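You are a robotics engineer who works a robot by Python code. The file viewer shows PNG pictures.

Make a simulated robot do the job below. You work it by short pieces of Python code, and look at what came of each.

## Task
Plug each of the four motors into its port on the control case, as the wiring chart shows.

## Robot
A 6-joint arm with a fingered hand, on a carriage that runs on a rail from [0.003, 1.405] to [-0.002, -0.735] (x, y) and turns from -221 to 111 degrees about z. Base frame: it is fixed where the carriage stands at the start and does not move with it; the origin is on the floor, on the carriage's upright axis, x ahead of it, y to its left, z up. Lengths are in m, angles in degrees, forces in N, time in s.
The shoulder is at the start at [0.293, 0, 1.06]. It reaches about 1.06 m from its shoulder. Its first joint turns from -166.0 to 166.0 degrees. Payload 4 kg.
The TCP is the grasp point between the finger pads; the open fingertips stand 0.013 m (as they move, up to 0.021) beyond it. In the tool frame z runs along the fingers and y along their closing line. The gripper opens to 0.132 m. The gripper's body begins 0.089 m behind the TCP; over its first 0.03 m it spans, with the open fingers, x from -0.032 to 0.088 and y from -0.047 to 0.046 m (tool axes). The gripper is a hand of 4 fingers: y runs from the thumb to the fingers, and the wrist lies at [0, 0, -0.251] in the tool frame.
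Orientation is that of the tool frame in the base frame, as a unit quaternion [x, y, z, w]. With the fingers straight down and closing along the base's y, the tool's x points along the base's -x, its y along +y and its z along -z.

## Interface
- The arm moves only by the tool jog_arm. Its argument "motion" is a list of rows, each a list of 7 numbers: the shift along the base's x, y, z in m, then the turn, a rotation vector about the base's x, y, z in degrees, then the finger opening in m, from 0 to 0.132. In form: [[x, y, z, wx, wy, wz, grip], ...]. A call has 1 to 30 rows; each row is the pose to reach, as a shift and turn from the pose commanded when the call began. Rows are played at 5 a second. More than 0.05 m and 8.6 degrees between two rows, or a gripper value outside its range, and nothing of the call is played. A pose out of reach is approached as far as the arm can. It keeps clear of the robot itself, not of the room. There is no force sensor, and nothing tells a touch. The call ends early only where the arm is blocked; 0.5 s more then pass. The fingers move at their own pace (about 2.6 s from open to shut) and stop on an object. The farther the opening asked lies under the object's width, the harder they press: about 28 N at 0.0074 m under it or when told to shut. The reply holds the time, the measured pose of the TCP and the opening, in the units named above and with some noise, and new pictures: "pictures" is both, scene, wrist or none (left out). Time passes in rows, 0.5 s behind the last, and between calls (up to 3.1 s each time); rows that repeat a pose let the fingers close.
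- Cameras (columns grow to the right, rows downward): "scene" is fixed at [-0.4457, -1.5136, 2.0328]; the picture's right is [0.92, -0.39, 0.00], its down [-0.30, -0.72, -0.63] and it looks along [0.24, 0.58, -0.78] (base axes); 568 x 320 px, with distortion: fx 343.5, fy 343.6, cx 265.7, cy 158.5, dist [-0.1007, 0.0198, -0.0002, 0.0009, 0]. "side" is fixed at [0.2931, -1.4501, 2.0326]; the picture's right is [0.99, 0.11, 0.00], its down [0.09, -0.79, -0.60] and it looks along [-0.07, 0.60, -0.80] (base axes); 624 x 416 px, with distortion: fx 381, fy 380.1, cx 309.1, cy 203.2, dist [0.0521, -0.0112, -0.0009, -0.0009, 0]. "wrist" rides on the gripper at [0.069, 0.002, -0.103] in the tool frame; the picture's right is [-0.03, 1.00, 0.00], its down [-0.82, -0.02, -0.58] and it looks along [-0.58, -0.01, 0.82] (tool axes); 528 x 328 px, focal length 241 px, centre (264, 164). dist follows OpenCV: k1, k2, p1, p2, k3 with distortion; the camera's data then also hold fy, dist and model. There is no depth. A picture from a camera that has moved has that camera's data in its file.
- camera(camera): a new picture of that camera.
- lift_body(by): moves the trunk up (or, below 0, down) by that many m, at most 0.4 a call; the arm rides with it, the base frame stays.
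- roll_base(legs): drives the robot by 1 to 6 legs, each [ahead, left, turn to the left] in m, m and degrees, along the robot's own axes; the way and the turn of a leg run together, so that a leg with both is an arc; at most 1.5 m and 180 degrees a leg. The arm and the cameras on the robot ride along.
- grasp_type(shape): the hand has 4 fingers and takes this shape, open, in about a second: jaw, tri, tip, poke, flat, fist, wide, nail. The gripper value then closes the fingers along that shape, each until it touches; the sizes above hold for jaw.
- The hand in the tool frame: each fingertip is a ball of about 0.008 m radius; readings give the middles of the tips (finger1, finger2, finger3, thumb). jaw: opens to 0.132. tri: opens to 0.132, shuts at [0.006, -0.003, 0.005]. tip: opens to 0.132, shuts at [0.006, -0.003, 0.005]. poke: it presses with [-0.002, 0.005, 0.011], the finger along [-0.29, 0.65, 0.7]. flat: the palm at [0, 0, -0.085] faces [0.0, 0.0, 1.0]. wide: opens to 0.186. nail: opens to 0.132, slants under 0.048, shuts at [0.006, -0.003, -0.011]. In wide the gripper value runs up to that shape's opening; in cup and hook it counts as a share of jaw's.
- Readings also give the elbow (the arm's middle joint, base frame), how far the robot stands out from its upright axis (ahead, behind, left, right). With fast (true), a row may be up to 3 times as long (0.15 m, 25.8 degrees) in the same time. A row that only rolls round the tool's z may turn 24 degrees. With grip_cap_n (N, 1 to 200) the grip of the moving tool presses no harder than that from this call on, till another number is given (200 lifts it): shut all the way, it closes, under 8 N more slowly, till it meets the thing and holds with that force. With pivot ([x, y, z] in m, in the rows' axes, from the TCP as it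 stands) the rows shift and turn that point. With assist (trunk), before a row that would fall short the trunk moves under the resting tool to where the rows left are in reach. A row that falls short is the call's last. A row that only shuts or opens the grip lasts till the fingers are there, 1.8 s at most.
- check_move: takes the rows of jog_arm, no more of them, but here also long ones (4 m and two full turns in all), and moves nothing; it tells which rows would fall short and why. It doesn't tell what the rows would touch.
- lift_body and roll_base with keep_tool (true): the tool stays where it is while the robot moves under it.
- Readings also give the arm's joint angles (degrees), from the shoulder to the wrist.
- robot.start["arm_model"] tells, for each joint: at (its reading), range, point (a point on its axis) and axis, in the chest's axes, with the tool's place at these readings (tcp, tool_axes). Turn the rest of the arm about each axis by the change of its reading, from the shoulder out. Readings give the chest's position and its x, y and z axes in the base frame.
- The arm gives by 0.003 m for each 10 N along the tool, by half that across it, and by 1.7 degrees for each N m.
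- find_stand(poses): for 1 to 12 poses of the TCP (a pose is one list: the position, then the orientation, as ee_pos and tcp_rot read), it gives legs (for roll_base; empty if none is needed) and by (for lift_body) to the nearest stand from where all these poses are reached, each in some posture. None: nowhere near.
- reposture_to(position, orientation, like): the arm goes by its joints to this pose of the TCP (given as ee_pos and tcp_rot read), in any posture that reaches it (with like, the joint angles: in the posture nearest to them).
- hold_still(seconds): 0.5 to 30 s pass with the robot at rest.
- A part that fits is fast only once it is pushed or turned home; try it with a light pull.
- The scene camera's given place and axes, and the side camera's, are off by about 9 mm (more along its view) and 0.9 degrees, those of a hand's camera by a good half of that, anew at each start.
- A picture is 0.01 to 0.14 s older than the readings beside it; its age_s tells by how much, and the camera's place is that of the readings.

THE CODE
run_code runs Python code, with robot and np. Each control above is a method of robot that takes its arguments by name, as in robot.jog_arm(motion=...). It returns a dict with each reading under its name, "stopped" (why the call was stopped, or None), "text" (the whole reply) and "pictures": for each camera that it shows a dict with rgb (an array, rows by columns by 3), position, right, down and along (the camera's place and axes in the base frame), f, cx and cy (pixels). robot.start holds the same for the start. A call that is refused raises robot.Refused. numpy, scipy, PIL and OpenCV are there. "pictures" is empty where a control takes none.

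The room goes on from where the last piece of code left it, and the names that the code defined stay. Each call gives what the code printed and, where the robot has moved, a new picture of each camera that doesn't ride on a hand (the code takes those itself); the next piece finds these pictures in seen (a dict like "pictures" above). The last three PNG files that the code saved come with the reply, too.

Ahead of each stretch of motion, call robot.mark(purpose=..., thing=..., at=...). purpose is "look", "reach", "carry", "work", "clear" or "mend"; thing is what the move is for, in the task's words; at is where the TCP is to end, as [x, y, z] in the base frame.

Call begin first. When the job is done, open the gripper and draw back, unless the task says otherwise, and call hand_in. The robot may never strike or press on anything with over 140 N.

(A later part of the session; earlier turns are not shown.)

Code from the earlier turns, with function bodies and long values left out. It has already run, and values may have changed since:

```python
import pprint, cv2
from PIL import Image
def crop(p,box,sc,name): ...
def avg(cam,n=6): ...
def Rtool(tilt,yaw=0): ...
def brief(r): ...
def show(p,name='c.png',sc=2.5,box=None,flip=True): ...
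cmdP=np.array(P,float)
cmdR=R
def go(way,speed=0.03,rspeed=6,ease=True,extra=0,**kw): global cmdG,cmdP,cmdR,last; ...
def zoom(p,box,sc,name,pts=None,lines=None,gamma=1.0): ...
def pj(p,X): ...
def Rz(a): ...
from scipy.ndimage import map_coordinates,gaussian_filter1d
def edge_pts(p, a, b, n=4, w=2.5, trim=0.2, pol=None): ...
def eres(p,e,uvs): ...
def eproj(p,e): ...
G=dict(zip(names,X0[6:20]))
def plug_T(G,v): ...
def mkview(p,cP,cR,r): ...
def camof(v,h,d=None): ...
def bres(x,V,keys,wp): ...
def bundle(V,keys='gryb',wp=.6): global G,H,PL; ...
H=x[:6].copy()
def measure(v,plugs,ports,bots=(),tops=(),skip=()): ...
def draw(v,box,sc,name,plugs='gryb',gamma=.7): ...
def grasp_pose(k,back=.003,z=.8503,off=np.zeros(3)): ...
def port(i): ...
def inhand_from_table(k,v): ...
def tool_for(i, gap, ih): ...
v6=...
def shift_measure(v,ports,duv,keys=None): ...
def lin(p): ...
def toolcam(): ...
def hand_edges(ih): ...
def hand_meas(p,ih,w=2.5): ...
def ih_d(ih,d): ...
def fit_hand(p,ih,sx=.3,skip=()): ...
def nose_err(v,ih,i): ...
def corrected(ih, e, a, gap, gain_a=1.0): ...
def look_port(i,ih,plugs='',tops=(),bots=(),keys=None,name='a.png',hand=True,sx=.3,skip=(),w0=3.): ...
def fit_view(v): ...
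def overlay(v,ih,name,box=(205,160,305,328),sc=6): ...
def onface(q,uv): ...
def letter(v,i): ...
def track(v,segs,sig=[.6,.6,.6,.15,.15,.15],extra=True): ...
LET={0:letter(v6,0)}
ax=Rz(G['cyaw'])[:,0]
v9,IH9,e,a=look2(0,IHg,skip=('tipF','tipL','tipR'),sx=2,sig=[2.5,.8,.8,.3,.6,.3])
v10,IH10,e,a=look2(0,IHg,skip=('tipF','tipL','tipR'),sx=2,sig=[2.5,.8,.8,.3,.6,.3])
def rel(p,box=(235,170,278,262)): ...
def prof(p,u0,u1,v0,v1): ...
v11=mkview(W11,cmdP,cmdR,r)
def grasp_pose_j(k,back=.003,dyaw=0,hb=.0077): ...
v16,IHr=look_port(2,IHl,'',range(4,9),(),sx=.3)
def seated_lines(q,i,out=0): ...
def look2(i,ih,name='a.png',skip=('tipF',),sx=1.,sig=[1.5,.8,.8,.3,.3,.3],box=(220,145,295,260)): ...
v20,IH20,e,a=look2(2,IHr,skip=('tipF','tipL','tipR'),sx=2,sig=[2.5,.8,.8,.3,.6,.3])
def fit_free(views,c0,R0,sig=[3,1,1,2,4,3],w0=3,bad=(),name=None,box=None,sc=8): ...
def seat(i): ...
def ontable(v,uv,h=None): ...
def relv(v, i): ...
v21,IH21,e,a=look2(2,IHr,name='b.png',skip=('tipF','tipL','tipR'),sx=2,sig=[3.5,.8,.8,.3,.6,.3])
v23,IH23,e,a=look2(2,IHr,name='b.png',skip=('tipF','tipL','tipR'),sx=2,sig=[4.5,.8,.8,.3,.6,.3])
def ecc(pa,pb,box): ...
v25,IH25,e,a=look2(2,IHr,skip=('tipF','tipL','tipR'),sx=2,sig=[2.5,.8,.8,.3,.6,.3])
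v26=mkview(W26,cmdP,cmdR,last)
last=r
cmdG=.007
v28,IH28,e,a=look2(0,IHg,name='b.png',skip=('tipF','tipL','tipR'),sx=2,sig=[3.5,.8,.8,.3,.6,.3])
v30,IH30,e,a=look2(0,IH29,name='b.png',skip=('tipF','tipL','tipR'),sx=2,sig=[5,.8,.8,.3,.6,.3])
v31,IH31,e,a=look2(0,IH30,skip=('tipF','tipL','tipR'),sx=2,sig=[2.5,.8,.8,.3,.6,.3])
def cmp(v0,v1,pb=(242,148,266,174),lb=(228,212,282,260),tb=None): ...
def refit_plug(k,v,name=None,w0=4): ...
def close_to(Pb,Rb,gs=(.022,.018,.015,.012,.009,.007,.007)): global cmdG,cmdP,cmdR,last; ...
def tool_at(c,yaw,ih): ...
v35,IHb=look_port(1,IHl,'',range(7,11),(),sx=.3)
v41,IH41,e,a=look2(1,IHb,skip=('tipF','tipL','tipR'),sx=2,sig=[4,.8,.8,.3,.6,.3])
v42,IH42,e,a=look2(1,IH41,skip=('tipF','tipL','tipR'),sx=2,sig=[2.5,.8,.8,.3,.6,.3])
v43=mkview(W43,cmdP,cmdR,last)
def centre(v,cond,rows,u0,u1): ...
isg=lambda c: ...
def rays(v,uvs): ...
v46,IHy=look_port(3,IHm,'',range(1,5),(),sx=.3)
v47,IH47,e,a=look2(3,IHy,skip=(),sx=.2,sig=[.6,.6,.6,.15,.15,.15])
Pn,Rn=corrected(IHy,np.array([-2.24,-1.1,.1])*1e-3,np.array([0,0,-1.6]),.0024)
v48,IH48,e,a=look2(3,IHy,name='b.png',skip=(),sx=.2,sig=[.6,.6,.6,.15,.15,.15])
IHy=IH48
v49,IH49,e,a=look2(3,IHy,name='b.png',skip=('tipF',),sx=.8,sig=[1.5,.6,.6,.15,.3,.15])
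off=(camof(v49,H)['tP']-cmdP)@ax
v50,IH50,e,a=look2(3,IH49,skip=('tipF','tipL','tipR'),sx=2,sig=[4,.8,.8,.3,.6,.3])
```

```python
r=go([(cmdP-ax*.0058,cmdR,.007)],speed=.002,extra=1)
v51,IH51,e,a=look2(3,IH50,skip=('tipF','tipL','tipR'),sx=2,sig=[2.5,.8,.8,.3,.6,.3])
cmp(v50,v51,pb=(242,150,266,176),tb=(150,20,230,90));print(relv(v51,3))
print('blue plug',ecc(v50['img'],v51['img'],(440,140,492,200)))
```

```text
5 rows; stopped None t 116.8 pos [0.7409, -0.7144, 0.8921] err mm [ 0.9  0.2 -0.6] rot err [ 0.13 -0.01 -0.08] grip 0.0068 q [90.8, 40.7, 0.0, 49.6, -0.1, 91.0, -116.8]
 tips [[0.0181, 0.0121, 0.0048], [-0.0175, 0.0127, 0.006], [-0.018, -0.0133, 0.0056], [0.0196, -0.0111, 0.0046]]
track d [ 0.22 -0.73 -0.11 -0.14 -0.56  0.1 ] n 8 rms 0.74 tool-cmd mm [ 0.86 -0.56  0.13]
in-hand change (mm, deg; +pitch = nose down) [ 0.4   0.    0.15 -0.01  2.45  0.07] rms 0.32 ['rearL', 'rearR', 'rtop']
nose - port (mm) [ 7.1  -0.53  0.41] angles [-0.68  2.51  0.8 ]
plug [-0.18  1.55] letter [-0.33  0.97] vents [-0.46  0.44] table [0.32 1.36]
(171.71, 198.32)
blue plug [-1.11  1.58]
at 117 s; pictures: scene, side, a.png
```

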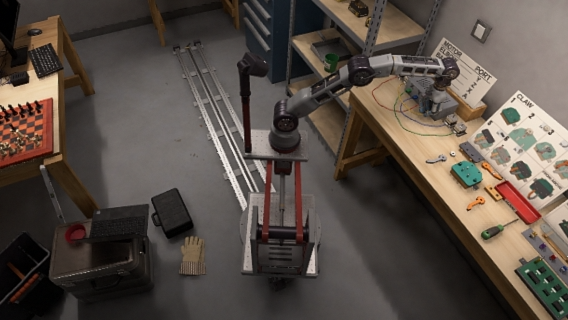

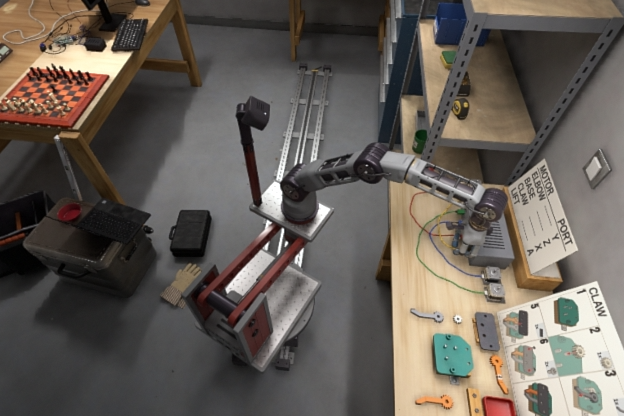

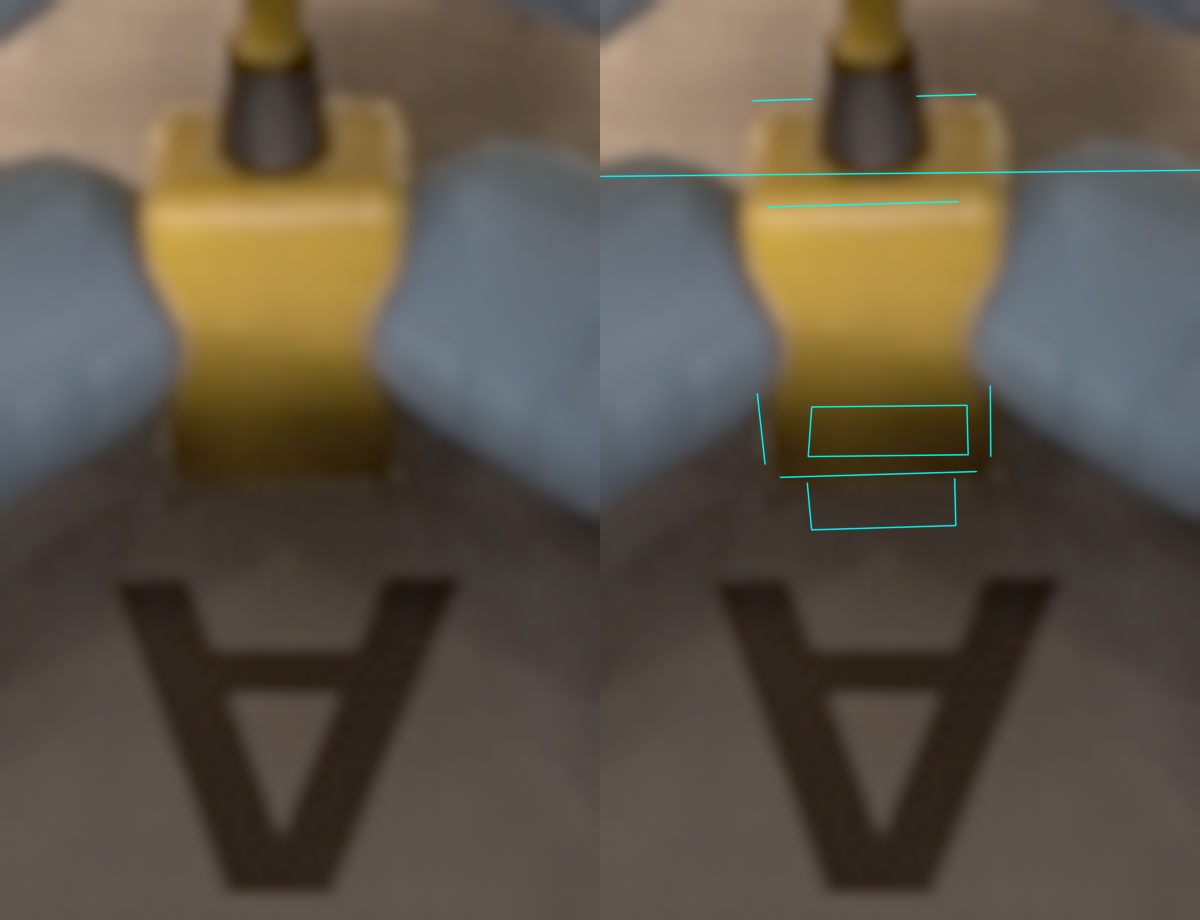

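```python
robot.mark(purpose='clear',thing='plug of the LIFT motor (yellow)',at=[.62,-.632,1.03])
p0=cmdP+ax*.001
r=go([(p0,cmdR,.026),(p0+[-.003,0,.014],cmdR,.027),(p0+[-.008,.008,.035],Rtool(0,-.4),.035),([.725,-.632,.975],Rtool(0,-.4),.132)],speed=.015,extra=3)
W52=avg('wrist',20);v52=mkview(W52,cmdP,cmdR,last);track(v52,LET[0]+LET[1]+LET[2]+LET[3],extra=False)
q=camof(v52,H);lines=sum([seated_lines(q,i) for i in range(4)],[])
box=(130,90,390,200)
Image.fromarray(np.vstack([zoom(W52,box,6,None,gamma=.7),zoom(W52,box,6,None,lines=lines,gamma=.7)])).save('a.png');show(W52,flip=False)
for i in range(4): fit_free([v52],*seat(i),sig=[3,.5,.1,.3,.3,.5],w0=2.5)
```

```text
19 rows; stopped None t 121.7 pos [0.7259, -0.6318, 0.9744] err mm [ 0.9  0.2 -0.6] rot err [-0.11  0.34 -0.06] grip 0.1198 q [84.7, 32.6, 0.0, 51.4, -0.2, 96.3, -110.0]
 tips [[0.0178, 0.0702, 0.0059], [-0.0181, 0.07, 0.0067], [-0.0177, -0.0702, 0.006], [0.0193, -0.0705, 0.0048]]
track d [ 0.14 -0.56  1.02 -0.03  0.63 -0.16] n 36 rms 1.8 tool-cmd mm [ 0.76 -0.92  1.03]
free fit d [-0.42  0.14  0.01 -0.01 -0.   -0.2 ] n 27 med 0.27
free fit d [-1.81  1.43  0.    0.01  0.01 -0.16] n 20 med 0.42
free fit d [-1.57  0.05  0.    0.02 -0.02 -0.14] n 19 med 0.39
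free fit d [-1.01  0.23 -0.01  0.02 -0.02 -0.27] n 23 med 0.55
at 122 s; pictures: scene, side, a.png, c.png
```

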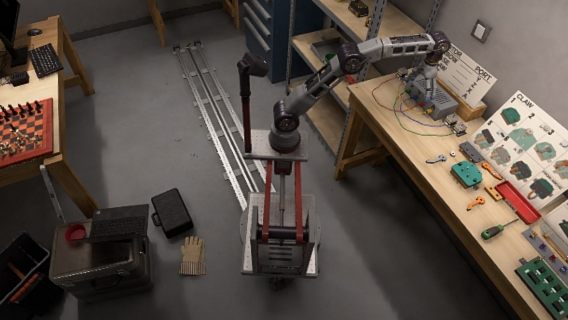

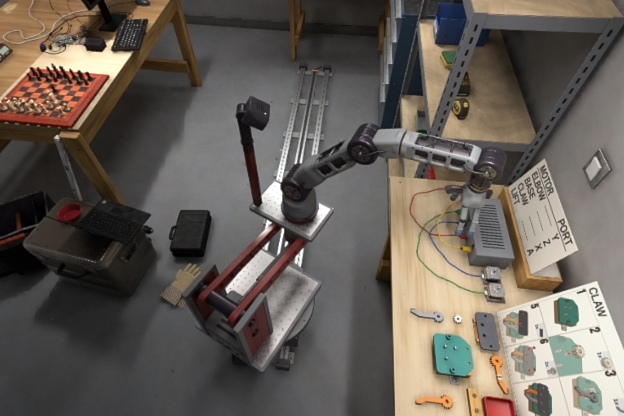

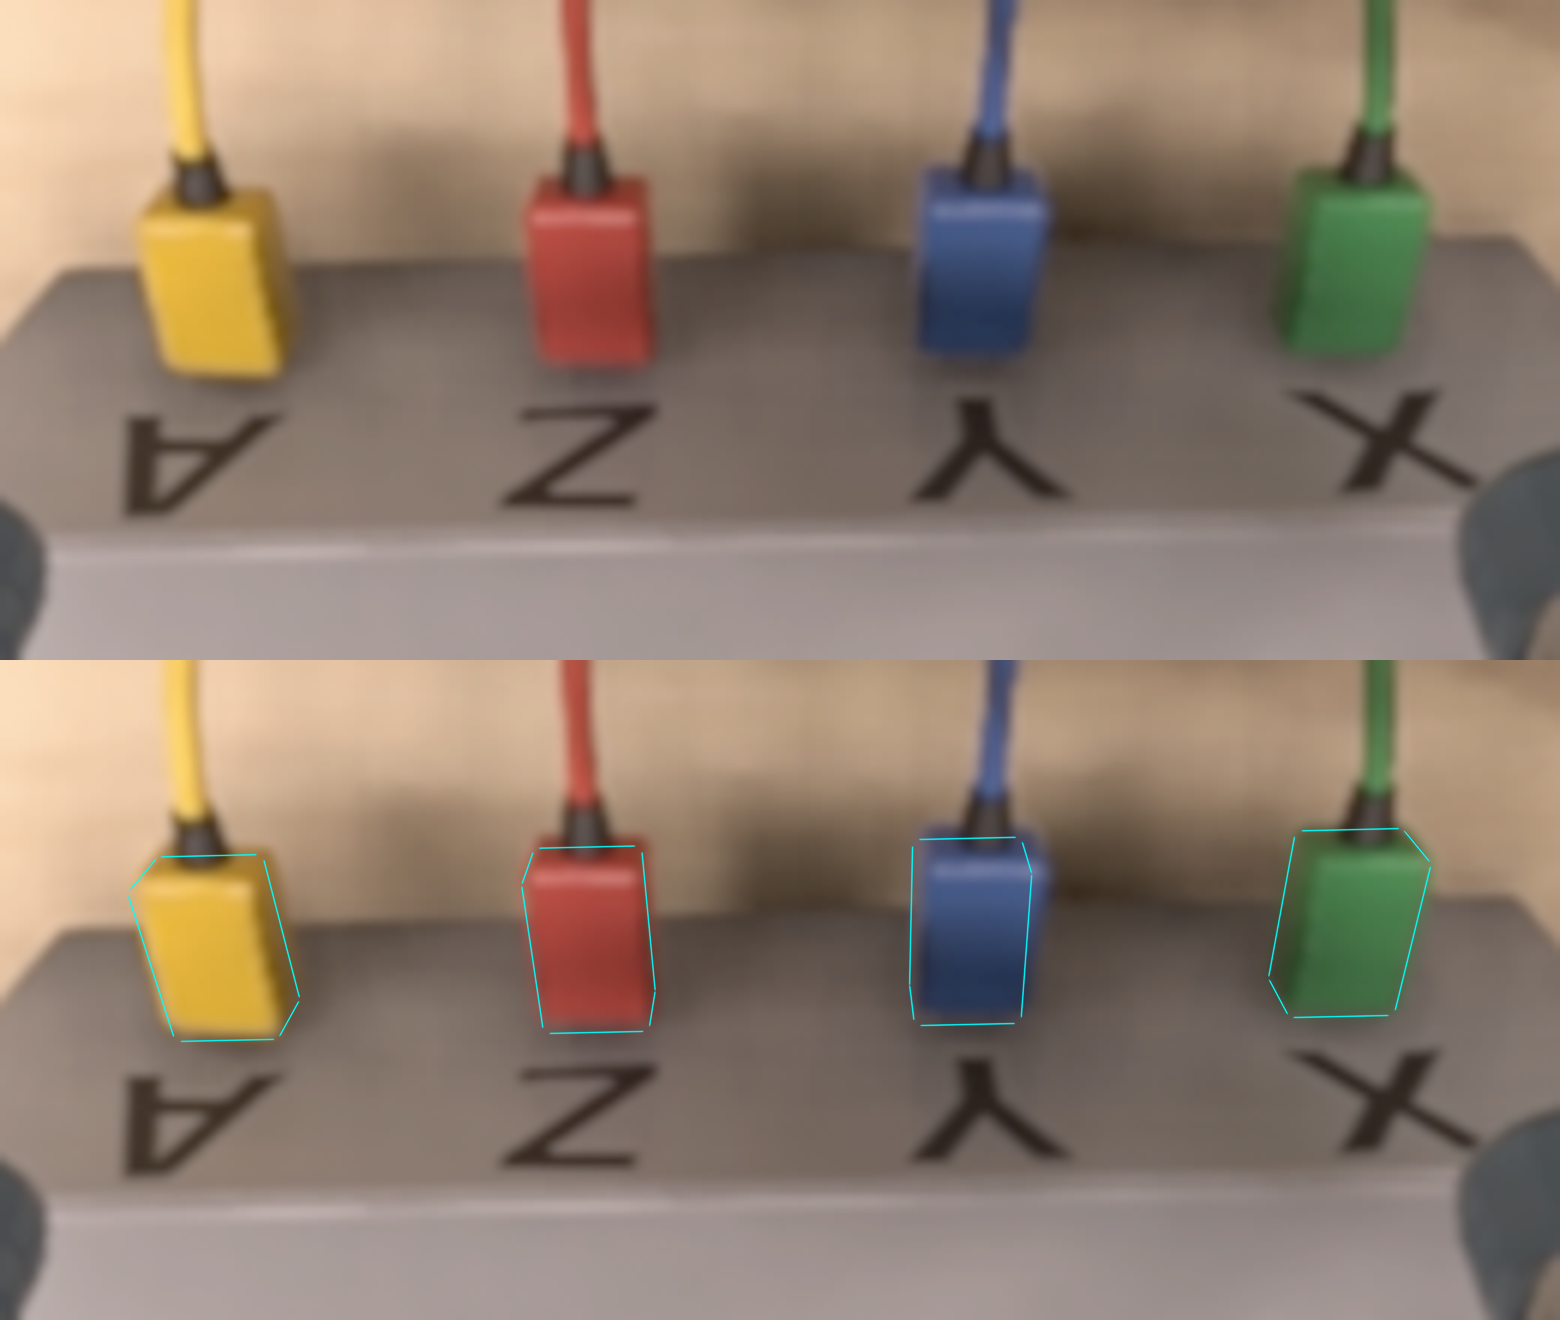

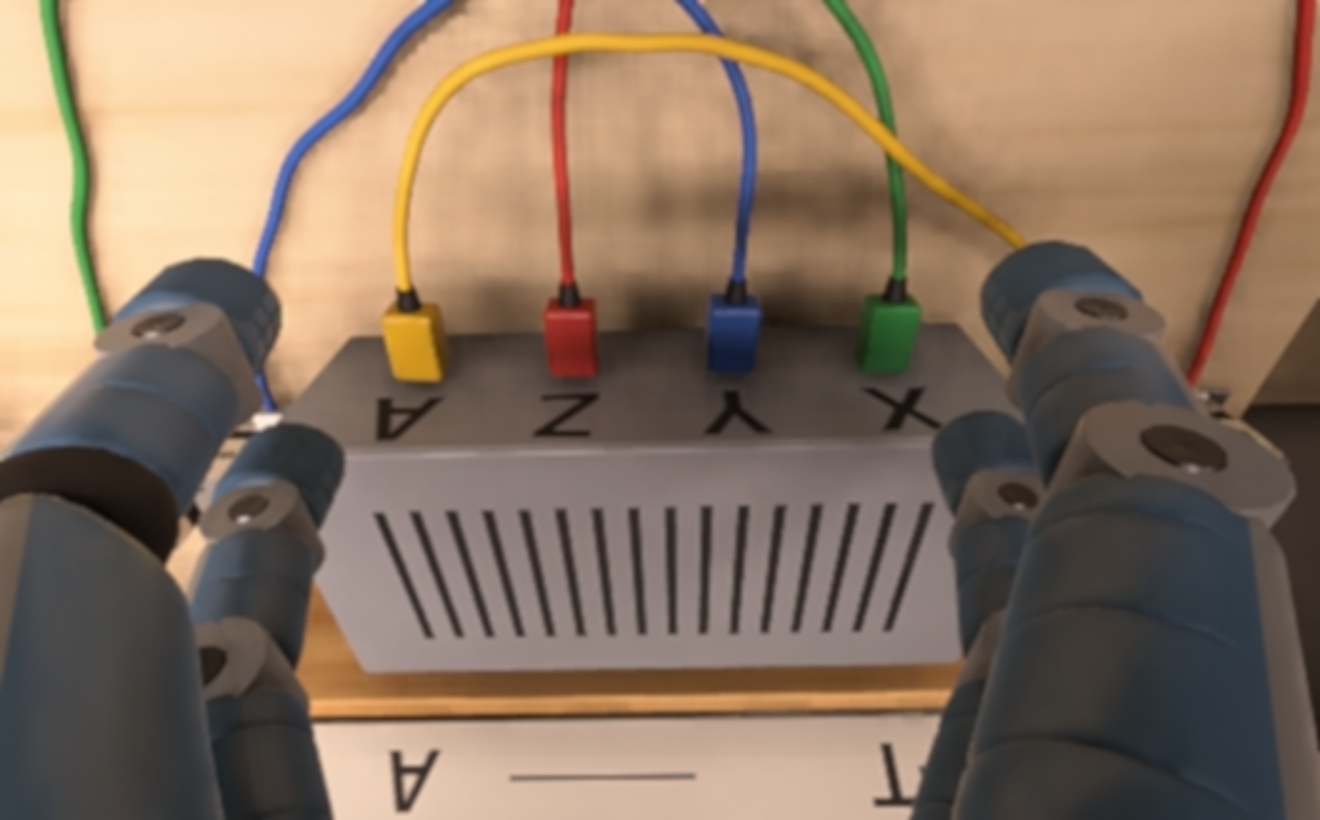

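```python
def rectify(v,i,z,sc=20,xr=(-42,6),yr=(-13,13)):
    q=camof(v,H);Rc=Rz(G['cyaw']);xs=np.arange(xr[0],xr[1],1/sc);ys=np.arange(yr[0],yr[1],1/sc)
    Y,X=np.meshgrid(ys,xs);P3=port(i)+np.stack([X,Y,np.full_like(X,z)],-1).reshape(-1,3)@Rc.T*1e-3
    uv=pj(q,P3).reshape(*X.shape,2).astype(np.float32);return cv2.remap(v['img']['rgb'],uv[...,0],uv[...,1],cv2.INTER_CUBIC),xs,ys
ims=[]
for i in (3,2,1,0):
    im,xs,ys=rectify(v52,i,5.3,14);Yl=im.astype(float)@[.299,.587,.114]
    pr=Yl[:,np.abs(ys)<5].mean(1);hp=gaussian_filter1d(pr,7)-gaussian_filter1d(pr,20);m=(xs>-28)&(xs<-21)
    g1=np.abs(gaussian_filter1d(pr,7,order=1));m2=(xs>-3.5)&(xs<2.5)
    im0,_,_=rectify(v52,i,0,14);D=im0.astype(float).max(2);mk=(D<np.percentile(D[xs<-22],4)+22)&(xs<-20)[:,None]
    print('XYZA'[i],'highlight x',round(xs[m][np.argmax(hp[m])],2),'front edge',round(xs[m2][np.argmax(g1[m2])],2),'boot centre',np.round([xs[np.nonzero(mk)[0]].mean(),ys[np.nonzero(mk)[1]].mean()],2))
    g_=np.repeat((255*(Yl/255).clip(0,1)**.7).astype(np.uint8)[...,None],3,2)
    for x_ in(-25,0): k=np.argmin(abs(xs-x_));g_[k,:40]=(0,255,255);g_[k,-40:]=(0,255,255)
    ims.append(np.vstack([im,g_]))
Image.fromarray(np.hstack(ims)).save('a.png')
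for v,i,nm in((v46,1,'blue'),(v51,1,'blue'),(v31,2,'red'),(v11,0,'green first'),(v43,0,'green')):
    print(nm);fit_free([v],*seat(i),sig=[3,.5,.1,.3,.3,.5],w0=2.5)
```

```text
A highlight x -25.36 front edge -1.14 boot centre [-29.02   1.89]
Z highlight x -25.43 front edge -1.5 boot centre [-29.49   1.21]
Y highlight x -25.14 front edge 2.5 boot centre [-28.03   3.58]
X highlight x -24.79 front edge 2.5 boot centre [-27.41  -1.33]
blue
free fit d [-1.36  2.42 -0.    0.01  0.01 -0.08] n 22 med 0.42
blue
free fit d [-1.62  0.42  0.02  0.02 -0.03 -0.02] n 19 med 0.41
red
free fit d [-1.88  0.94 -0.01  0.01  0.01  0.  ] n 14 med 0.31
green first
free fit d [-0.38 -0.53 -0.   -0.02 -0.    1.33] n 28 med 0.48
green
free fit d [-1.04  0.39  0.   -0.03 -0.01  0.11] n 22 med 0.25
at 122 s; pictures: a.png
```

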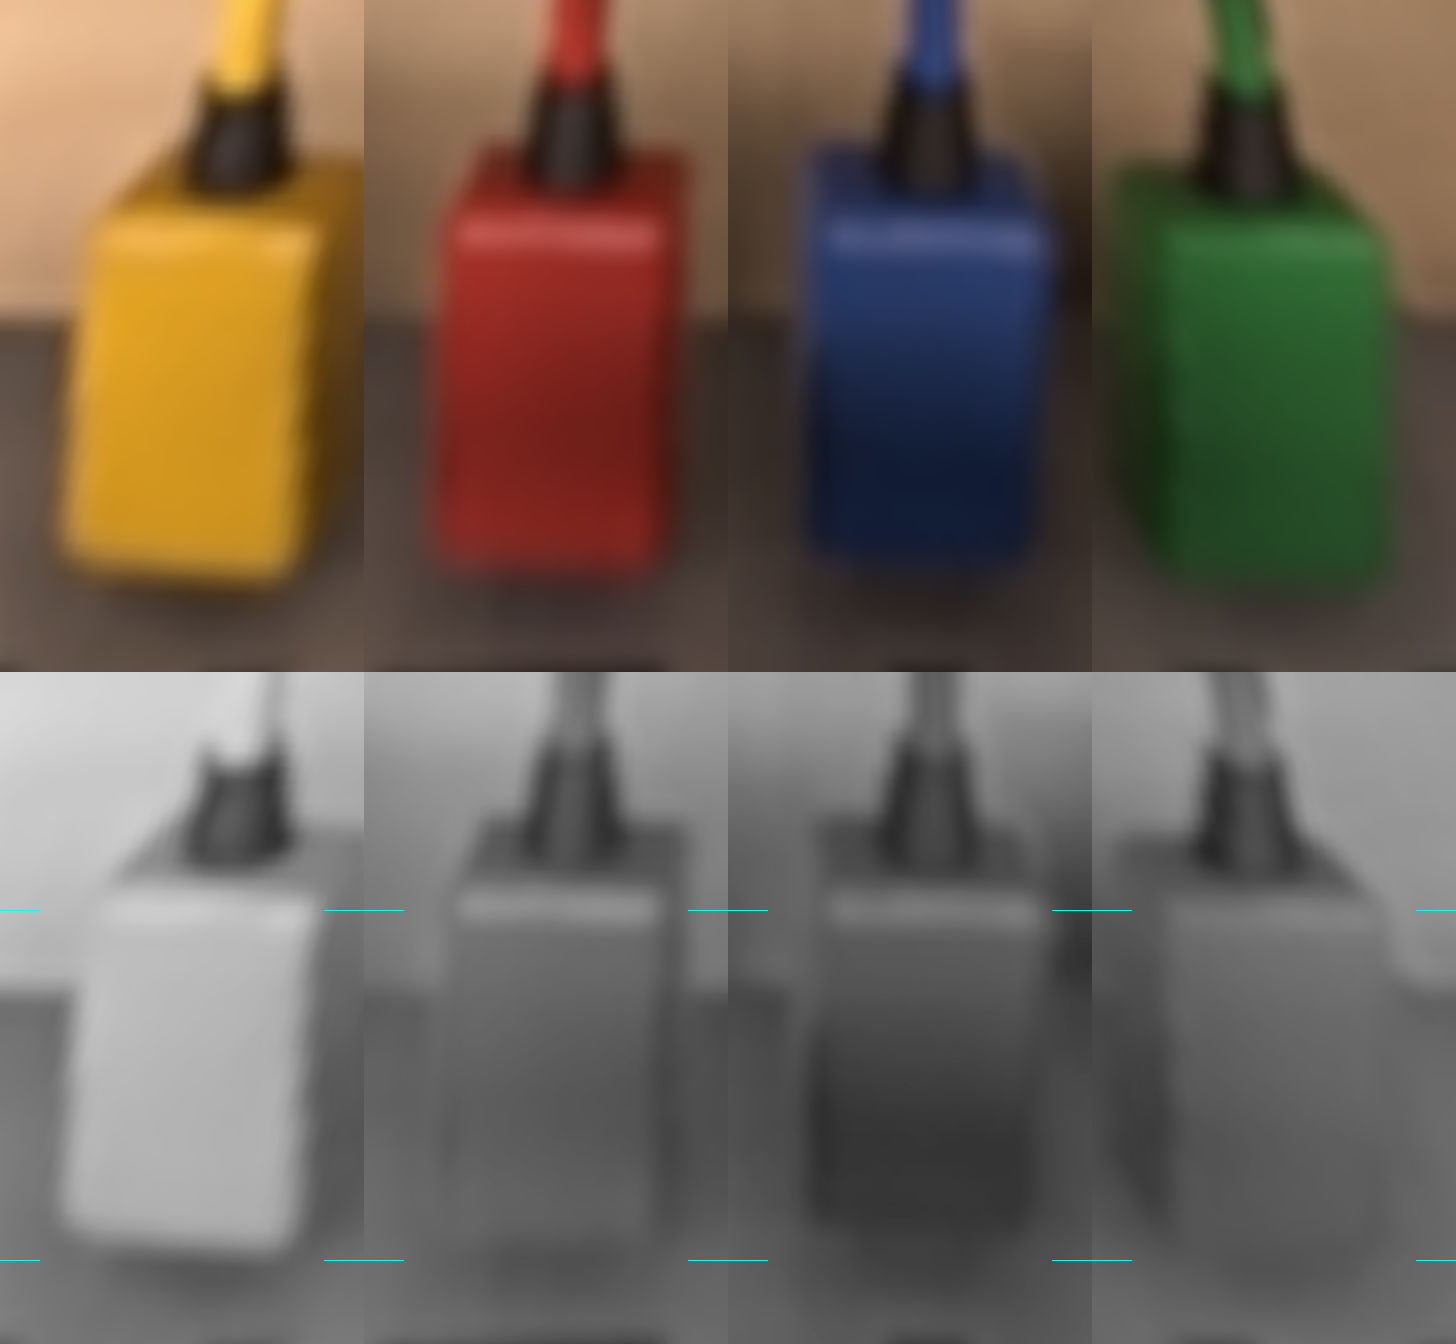

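```python
def hl(v,i,z=5.3):
    im,xs,ys=rectify(v,i,z,14);Yl=im.astype(float)@[.299,.587,.114]
    pr=Yl[:,np.abs(ys)<5].mean(1);hp=gaussian_filter1d(pr,5)-gaussian_filter1d(pr,16);m=(xs>-30.5)&(xs<-21)
    return round(float(xs[m][np.argmax(hp[m])]),2)
for nm,v,i in[('red before click',v20,2),('red pushed',v21,2),('red hard',v23,2),('red pulled',v25,2),('red free, from X',v31,2),('red now',v52,2),
 ('green 1st pushed',v9,0),('green 1st pulled',v10,0),('green 1st free',v11,0),('green loose',v26,0),('green 6.5',v28,0),('green pushed',v30,0),('green pulled',v31,0),('green now',v52,0),
 ('blue pushed',v41,1),('blue pulled',v42,1),('blue free, from A',v46,1),('blue free, from A',v51,1),('blue now',v52,1),('yellow pushed',v50,3),('yellow pulled',v51,3),('yellow now',v52,3)]:
    print(nm,hl(v,i))
a=[rectify(v,i,5.3,10,yr=(-15,15))[0] for v,i in((v46,1),(v51,1),(v31,2),(v43,0),(v20,0))]
Image.fromarray((255*(np.hstack(a)/255.)**.6).astype(np.uint8)).save('a.png')
```

```text
red before click -24.43
red pushed -23.57
red hard -23.86
red pulled -23.86
red free, from X -24.0
red now -25.43
green 1st pushed -24.07
green 1st pulled -23.93
green 1st free -23.21
green loose -29.86
green 6.5 -25.86
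green pushed -23.86
green pulled -23.86
green now -24.79
blue pushed -23.57
blue pulled -23.5
blue free, from A -24.5
blue free, from A -25.07
blue now -25.14
yellow pushed -24.0
yellow pulled -23.93
yellow now -25.36
at 122 s; pictures: a.png
```

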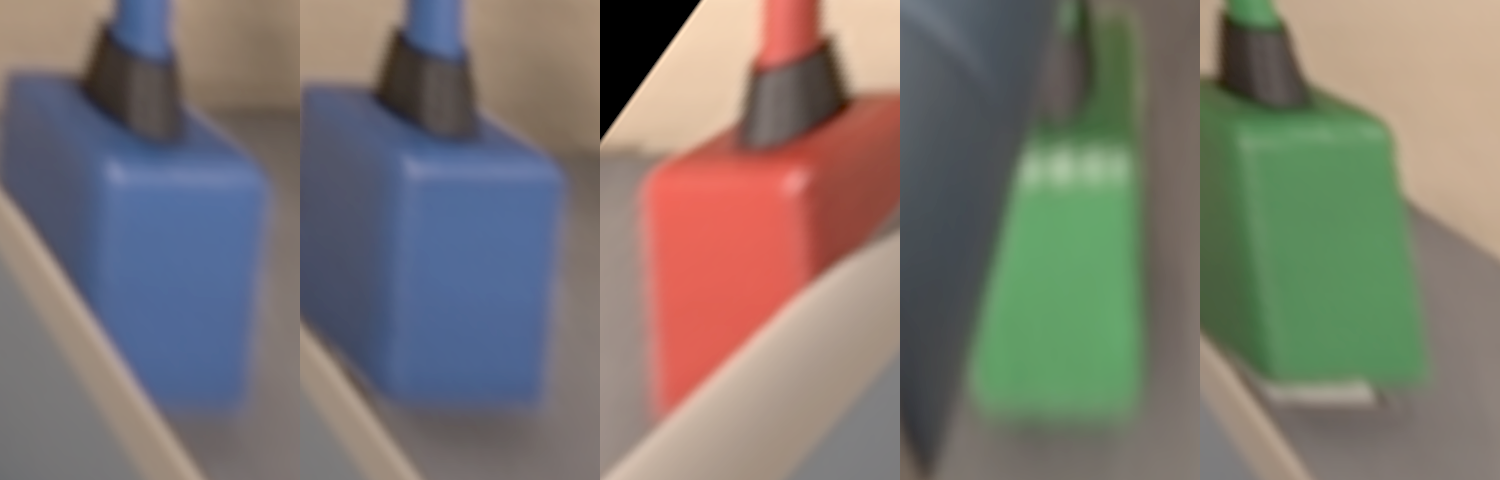

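```python
r=robot.hold_still(seconds=3);last=r;brief(r)
W53=avg('wrist',20);v53=mkview(W53,cmdP,cmdR,last);track(v53,LET[0]+LET[1]+LET[2]+LET[3],extra=False)
for nm,u in(('A',165),('Z',228),('Y',294),('X',356)):
    print(nm,'rear',ecc(W52,W53,(u-13,110,u+13,134)),'front',ecc(W52,W53,(u-14,138,u+14,154)),'letter',ecc(W52,W53,(u-16,154,u+18,178)),hl(v53,'XYZA'.index(nm)))
# local pose for the slanted views of blue, then a free fit over three views
import copy
vv=[]
for v in(v46,v51,v53):
    v2=dict(v);v2['d']=v['d'].copy();track(v2,LET[1]+LET[3],sig=[1.5,1,1,.3,.4,.4],extra=False);vv.append(v2);print(hl(v2,1))
fit_free(vv,*seat(1),sig=[3,1,1,1,3,3],w0=2.5,name='a.png',sc=7)
```

```text
{'stopped': None, 'time_s': 124.8, 'ee_pos': [0.7259, -0.6318, 0.9744], 'tcp_rot': [0.004, 1.0, -0.001, -0.003], 'grip_width': 0.1319, 'joint angles': [84.7, 32.6, 0.0, 51.4, -0.2, 96.3, -110.0]}
track d [ 0.17 -0.55  0.99 -0.04  0.66 -0.16] n 37 rms 1.81 tool-cmd mm [ 0.79 -0.91  1.03]
A rear [ 0.04 -0.  ] front [0.01 0.  ] letter [ 0.01 -0.01] -25.43
Z rear [ 0.   -0.02] front [-0.03 -0.03] letter [ 0.01 -0.  ] -25.43
Y rear [ 0.01 -0.01] front [ 0.   -0.06] letter [ 0.01 -0.01] -25.21
X rear [-0.    0.01] front [ 0.02 -0.08] letter [0.   0.01] -24.86
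track d [ 0.05  0.46  0.39  0.13 -0.07 -0.11] n 17 rms 1.06 tool-cmd mm [0.08 0.8  0.39]
-24.07
track d [ 0.22 -0.65  0.01  0.12 -0.3   0.07] n 17 rms 0.96 tool-cmd mm [ 0.87 -0.48  0.26]
-24.64
track d [ 0.25 -0.43  1.1  -0.05  0.75 -0.21] n 17 rms 1.03 tool-cmd mm [ 0.87 -0.78  1.13]
-25.21
free fit d [-2.07  1.34  1.18 -0.16  1.36 -1.84] n 52 med 0.46
at 125 s; pictures: scene, side, a.png
```

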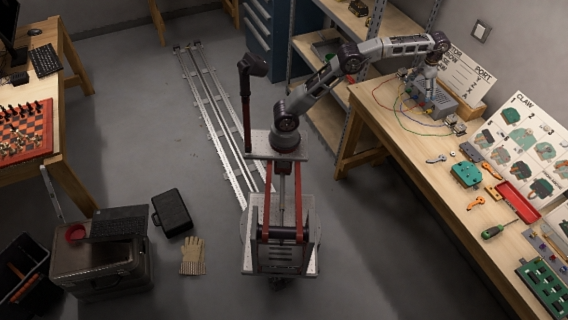

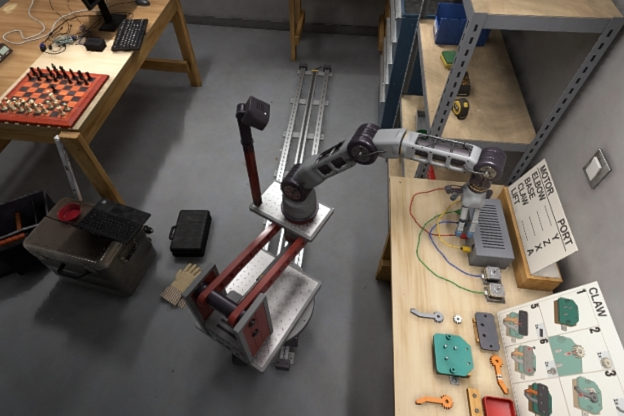

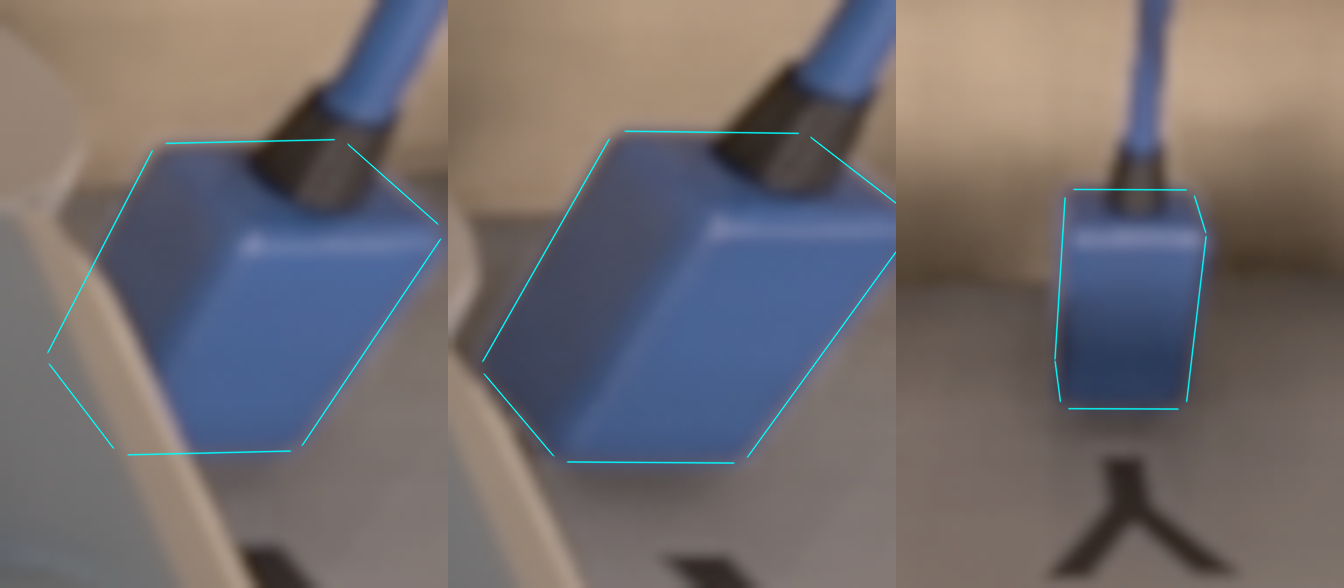

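```python
import io,contextlib
G0=dict(G);LET0=dict(LET);REF={0:v6,1:v35,2:v16,3:v46}
def setface(dx):
    global LET
    G.update(G0);G['cx']=G0['cx']+dx;G['pz']=G0['pz']-.9*dx;LET={}
    for i,v in REF.items():
        o=camof(v,H)['position'];n=Rz(G['cyaw'])[:,0];p0=port(0);mv=lambda X:o+(X-o)*((p0-o)@n)/((X-o)@n)
        LET[i]=[(mv(A),mv(B),0,mv(C),True) for A,B,_,C,_ in LET0[i]]
def cost(v,segs):
    v2=dict(v);v2['d']=v['d'].copy();q=camof(v2,H);ob=[]
    with contextlib.redirect_stdout(io.StringIO()): track(v2,segs,extra=False)
    q=camof(v2,H);rs=[]
    for e_ in segs:
        a_,b_=eproj(q,e_);u=edge_pts(v['img'],a_,b_,2,w=1.5,trim=.1)
        if u: rs+=list(eres(q,e_,u))
    return v2,round(float(np.sum((v2['d']/[.6,.6,.6,.15,.15,.15])**2)),1),round(float(np.sqrt(np.mean(np.square(rs)))),3)
for dx in(0,-1,-2,-3):
    setface(dx);out=[]
    v53n,c1,c2=cost(v53,sum(LET.values(),[]));v11n,c3,c4=cost(v11,LET[0]+LET[1])
    push=[hl(cost(v,LET[i])[0],i) for v,i in((v31,0),(v42,1),(v25,2),(v51,3))]
    print(dx,'top view',np.round(v53n['d'],2),c1,c2,'| v11',np.round(v11n['d'],2),c3,c4);print('   held',push,'now',[hl(v53n,i) for i in range(4)],'first green free',hl(v11n,0))
setface(0)
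```

```text
0 top view [ 0.17 -0.55  0.99 -0.04  0.66 -0.16] 24.1 0.215 | v11 [-0.24 -0.36  0.75 -0.1   0.19  0.13] 4.9 0.146
   held [-23.79, -23.5, -23.93, -23.79] now [-24.86, -25.21, -25.43, -25.43] first green free -23.14
-1 top view [-0.94 -0.39  1.42 -0.09  0.52 -0.17] 22.0 0.22 | v11 [-1.24 -0.43  1.1  -0.12  0.    0.23] 11.2 0.129
   held [-23.79, -23.36, -23.71, -23.57] now [-24.93, -25.29, -25.5, -25.5] first green free -23.5
-2 top view [-2.12 -0.21  1.81 -0.16  0.33 -0.18] 28.9 0.234 | v11 [-2.24 -0.46  1.5  -0.14 -0.14  0.32] 27.0 0.133
   held [-23.71, -23.21, -23.43, -23.36] now [-25.07, -25.43, -25.57, -25.5] first green free -23.79
-3 top view [-3.25 -0.07  2.25 -0.21  0.18 -0.18] 48.2 0.252 | v11 [-3.25 -0.48  1.74 -0.17 -0.43  0.39] 54.6 0.154
   held [-23.57, -23.0, -23.21, -23.14] now [-25.21, -25.5, -25.71, -25.57] first green free -24.0
at 125 s; pictures: none, as the robot has not moved
```

```python
Py=v51['cP']+ax*.0006+[0,.0008,-.0005];Ry=Rtool(-1.2,-1.5)
robot.mark(purpose='reach',thing='plug of the LIFT motor (yellow), to check its seat',at=[float(a) for a in Py])
r=go([(Py+[-.003,.004,.04],Ry,.045),(Py+[0,0,.022],Ry,.028),(Py,Ry,.028)],speed=.012,extra=2)
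W54=avg('wrist',16);v54=mkview(W54,cmdP,cmdR,last);track(v54,LET[3],extra=False)
print('yellow free',hl(v54,3),'held',hl(v51,3))
v54b=dict(v54);v54b['d']=v54['d'].copy();track(v54b,LET[1]+LET[3],sig=[1.5,1,1,.3,.4,.4],extra=False);print('blue',hl(v54b,1))
a=[rectify(v,3,5.3,14,yr=(-15,15))[0] for v in(v50,v51,v54)]
Image.fromarray((255*(np.hstack(a)/255.)**.6).astype(np.uint8)).save('a.png');show(W54,flip=False)
fit_free([v54],*seat(3),sig=[3,1,.3,1,3,4],w0=2.5)
```

```text
16 rows; stopped None t 128.0 pos [0.7401, -0.7146, 0.8906] err mm [-0.5 -0.8 -1.6] rot err [-0.13 -0.17  0.13] grip 0.0281 q [90.6, 40.1, 0.0, 50.8, -0.6, 89.8, -114.8]
 tips [[0.0175, 0.0201, 0.0049], [-0.0181, 0.0216, 0.0054], [-0.0182, -0.0218, 0.0053], [0.0191, -0.0218, 0.0052]]
track d [-0.24 -0.74  0.08 -0.09 -0.07  0.01] n 8 rms 1.55 tool-cmd mm [-0.53 -0.86 -0.22]
yellow free -24.64 held -23.93
track d [-0.45 -0.59  0.14 -0.08 -0.33 -0.2 ] n 17 rms 1.49 tool-cmd mm [-0.74 -0.71 -0.16]
blue -24.43
free fit d [-7.2   1.76  7.38  0.62  7.81 -5.88] n 28 med 0.59
at 128 s; pictures: scene, side, a.png, c.png
```

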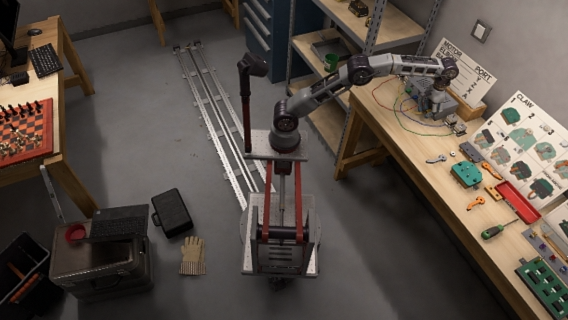

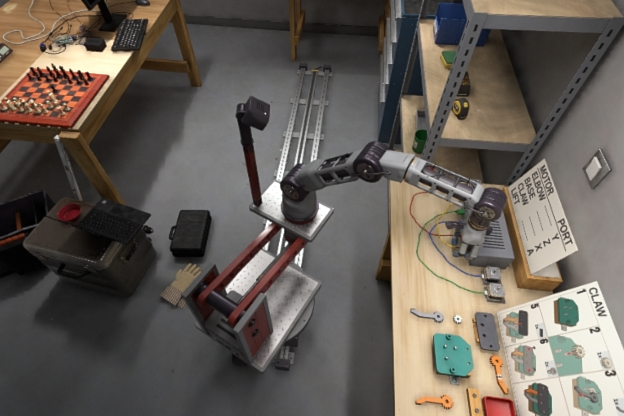

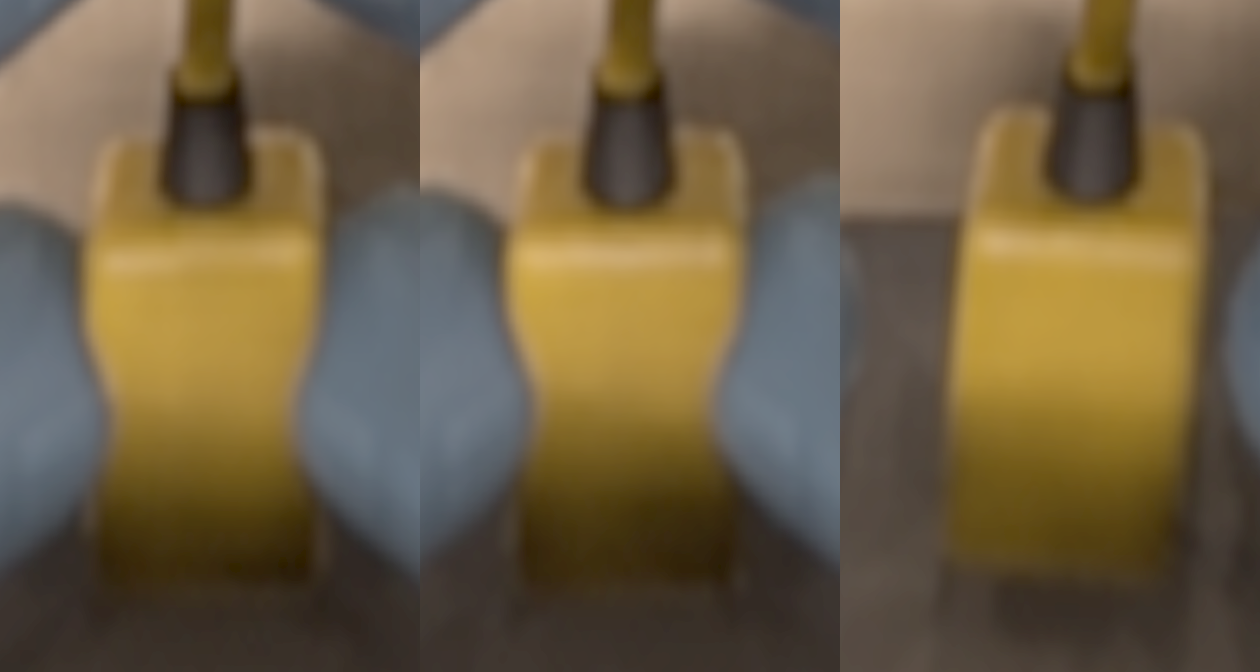

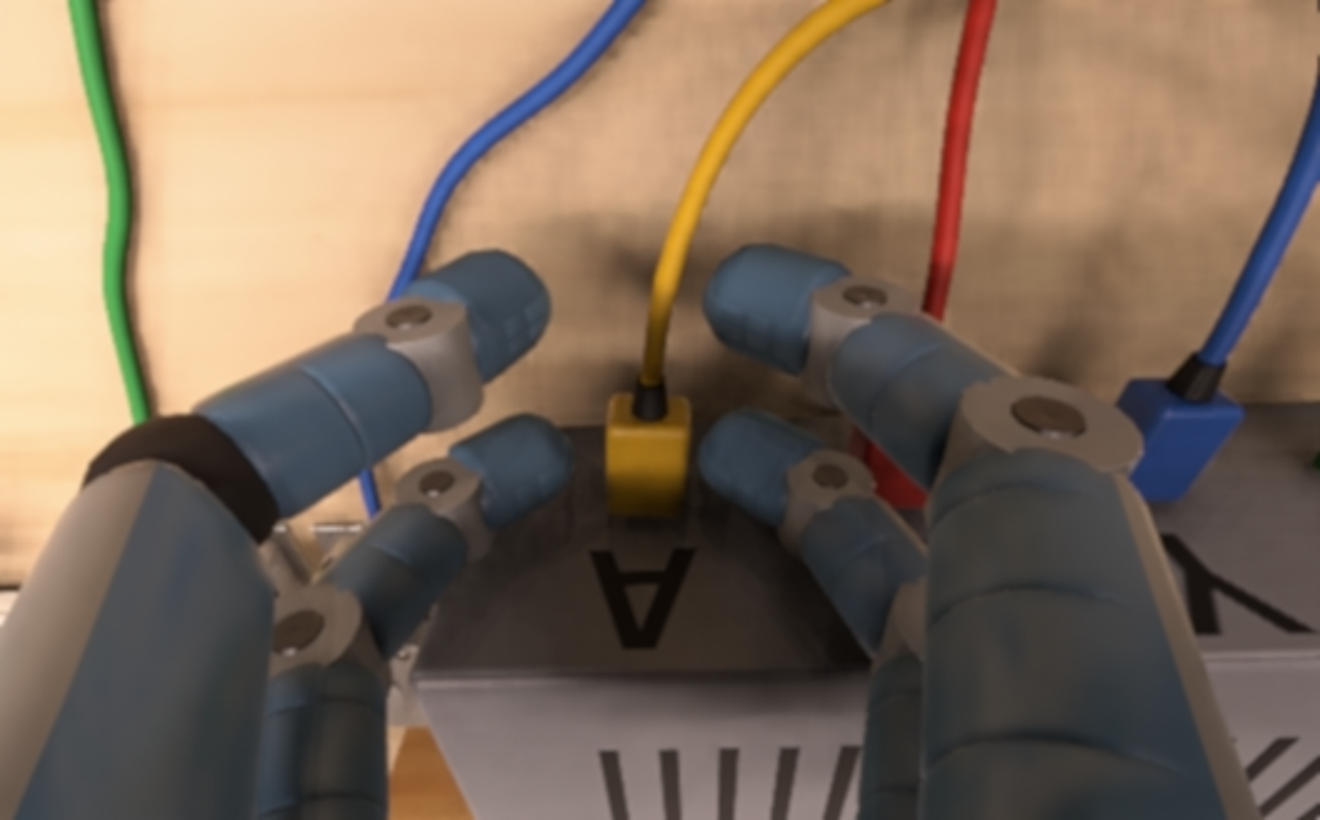

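```python
import inspect
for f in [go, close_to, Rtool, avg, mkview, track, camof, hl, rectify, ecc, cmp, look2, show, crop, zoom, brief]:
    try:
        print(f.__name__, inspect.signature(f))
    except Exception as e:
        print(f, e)
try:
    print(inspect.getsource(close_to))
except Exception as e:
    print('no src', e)
print(cmdP, cmdG, ax)
print(brief(last))
print(type(v54), v54.keys() if hasattr(v54,'keys') else '')
```

```text
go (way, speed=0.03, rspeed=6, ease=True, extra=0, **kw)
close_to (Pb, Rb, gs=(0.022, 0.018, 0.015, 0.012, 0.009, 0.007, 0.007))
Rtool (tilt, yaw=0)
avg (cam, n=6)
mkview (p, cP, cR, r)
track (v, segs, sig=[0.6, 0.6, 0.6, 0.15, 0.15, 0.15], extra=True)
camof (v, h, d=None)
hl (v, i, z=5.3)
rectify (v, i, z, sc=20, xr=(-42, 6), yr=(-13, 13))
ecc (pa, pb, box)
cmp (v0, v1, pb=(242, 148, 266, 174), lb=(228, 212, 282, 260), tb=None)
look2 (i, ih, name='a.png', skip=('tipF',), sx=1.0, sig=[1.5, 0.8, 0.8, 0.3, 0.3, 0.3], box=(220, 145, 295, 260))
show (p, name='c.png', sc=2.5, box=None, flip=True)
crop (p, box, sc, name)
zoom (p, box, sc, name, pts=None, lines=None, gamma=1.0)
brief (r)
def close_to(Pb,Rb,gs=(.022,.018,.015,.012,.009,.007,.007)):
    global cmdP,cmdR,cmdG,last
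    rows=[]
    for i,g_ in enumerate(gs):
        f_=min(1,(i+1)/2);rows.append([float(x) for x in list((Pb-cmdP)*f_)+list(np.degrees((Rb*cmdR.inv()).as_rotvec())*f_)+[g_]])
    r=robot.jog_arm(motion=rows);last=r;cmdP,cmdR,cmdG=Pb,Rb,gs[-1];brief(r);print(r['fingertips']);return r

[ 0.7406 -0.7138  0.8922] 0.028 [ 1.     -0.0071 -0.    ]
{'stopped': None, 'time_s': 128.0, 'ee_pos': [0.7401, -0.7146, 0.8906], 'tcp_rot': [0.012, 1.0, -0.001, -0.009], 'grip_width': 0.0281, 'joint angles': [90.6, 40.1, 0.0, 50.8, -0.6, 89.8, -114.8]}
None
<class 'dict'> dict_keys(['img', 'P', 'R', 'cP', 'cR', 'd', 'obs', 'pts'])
at 128 s; pictures: none, as the robot has not moved
```

```python
p=avg('wrist',6)
show(p,'c.png',2.5,None,False)
```

```text
at 128 s; pictures: c.png
```

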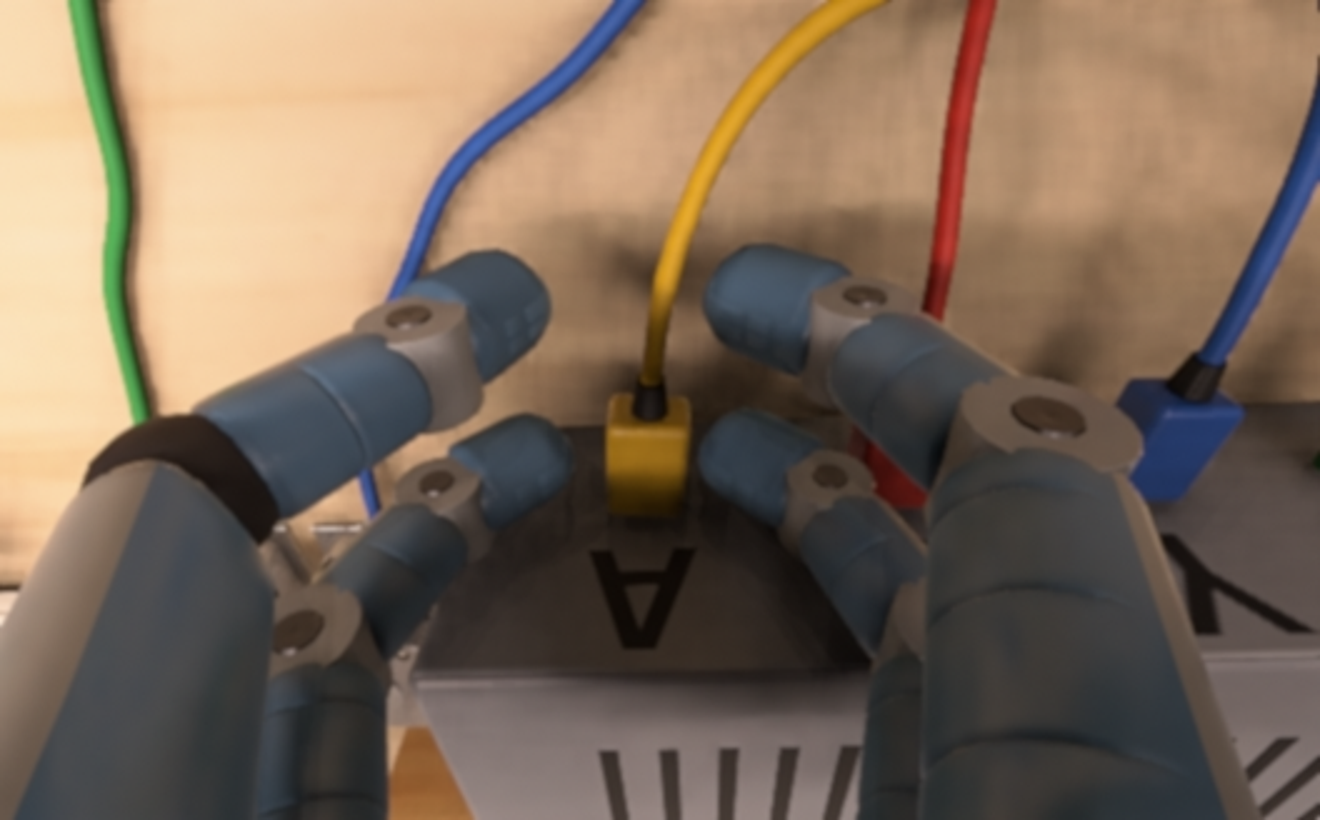

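```python
robot.mark(purpose='work',thing='LIFT motor plug in port A (light check pull)',at=[0.7406,-0.7126,0.8922])
Pb=np.array([0.7406,-0.7126,0.8922]);Rb=Rtool(-1.2,-1.5)
r=close_to(Pb,Rb)
p=avg('wrist',8)
v55=mkview(p,cmdP,cmdR,last);track(v55,LET[3],extra=False)
print('hl',hl(v54,3),hl(v55,3), 'tP',camof(v55,H)['tP'])
cmp(v54,v55)
show(p,'c.png',6,(190,120,330,280),False)
```

```text
{'stopped': None, 'time_s': 130.4, 'ee_pos': [0.7406, -0.7131, 0.892], 'tcp_rot': [0.013, 1.0, -0.001, -0.009], 'grip_width': 0.0118, 'joint angles': [90.4, 40.1, 0.0, 50.7, -0.6, 90.0, -114.6]}
[[0.0184, 0.0058, 0.0019], [-0.0185, 0.0126, 0.0037], [-0.0177, -0.0139, 0.0038], [0.0194, -0.0074, 0.0028]]
track d [ 0.87 -0.22 -0.79 -0.03 -0.25  0.  ] n 8 rms 1.17 tool-cmd mm [ 1.15 -0.18 -0.37]
hl -24.64 -23.21 tP [ 0.7418 -0.7128  0.8918]
plug [-7.1  -0.79] letter [-3.97 -1.66] vents [-3.78 -1.9 ] table
at 130 s; pictures: scene, side, c.png
```

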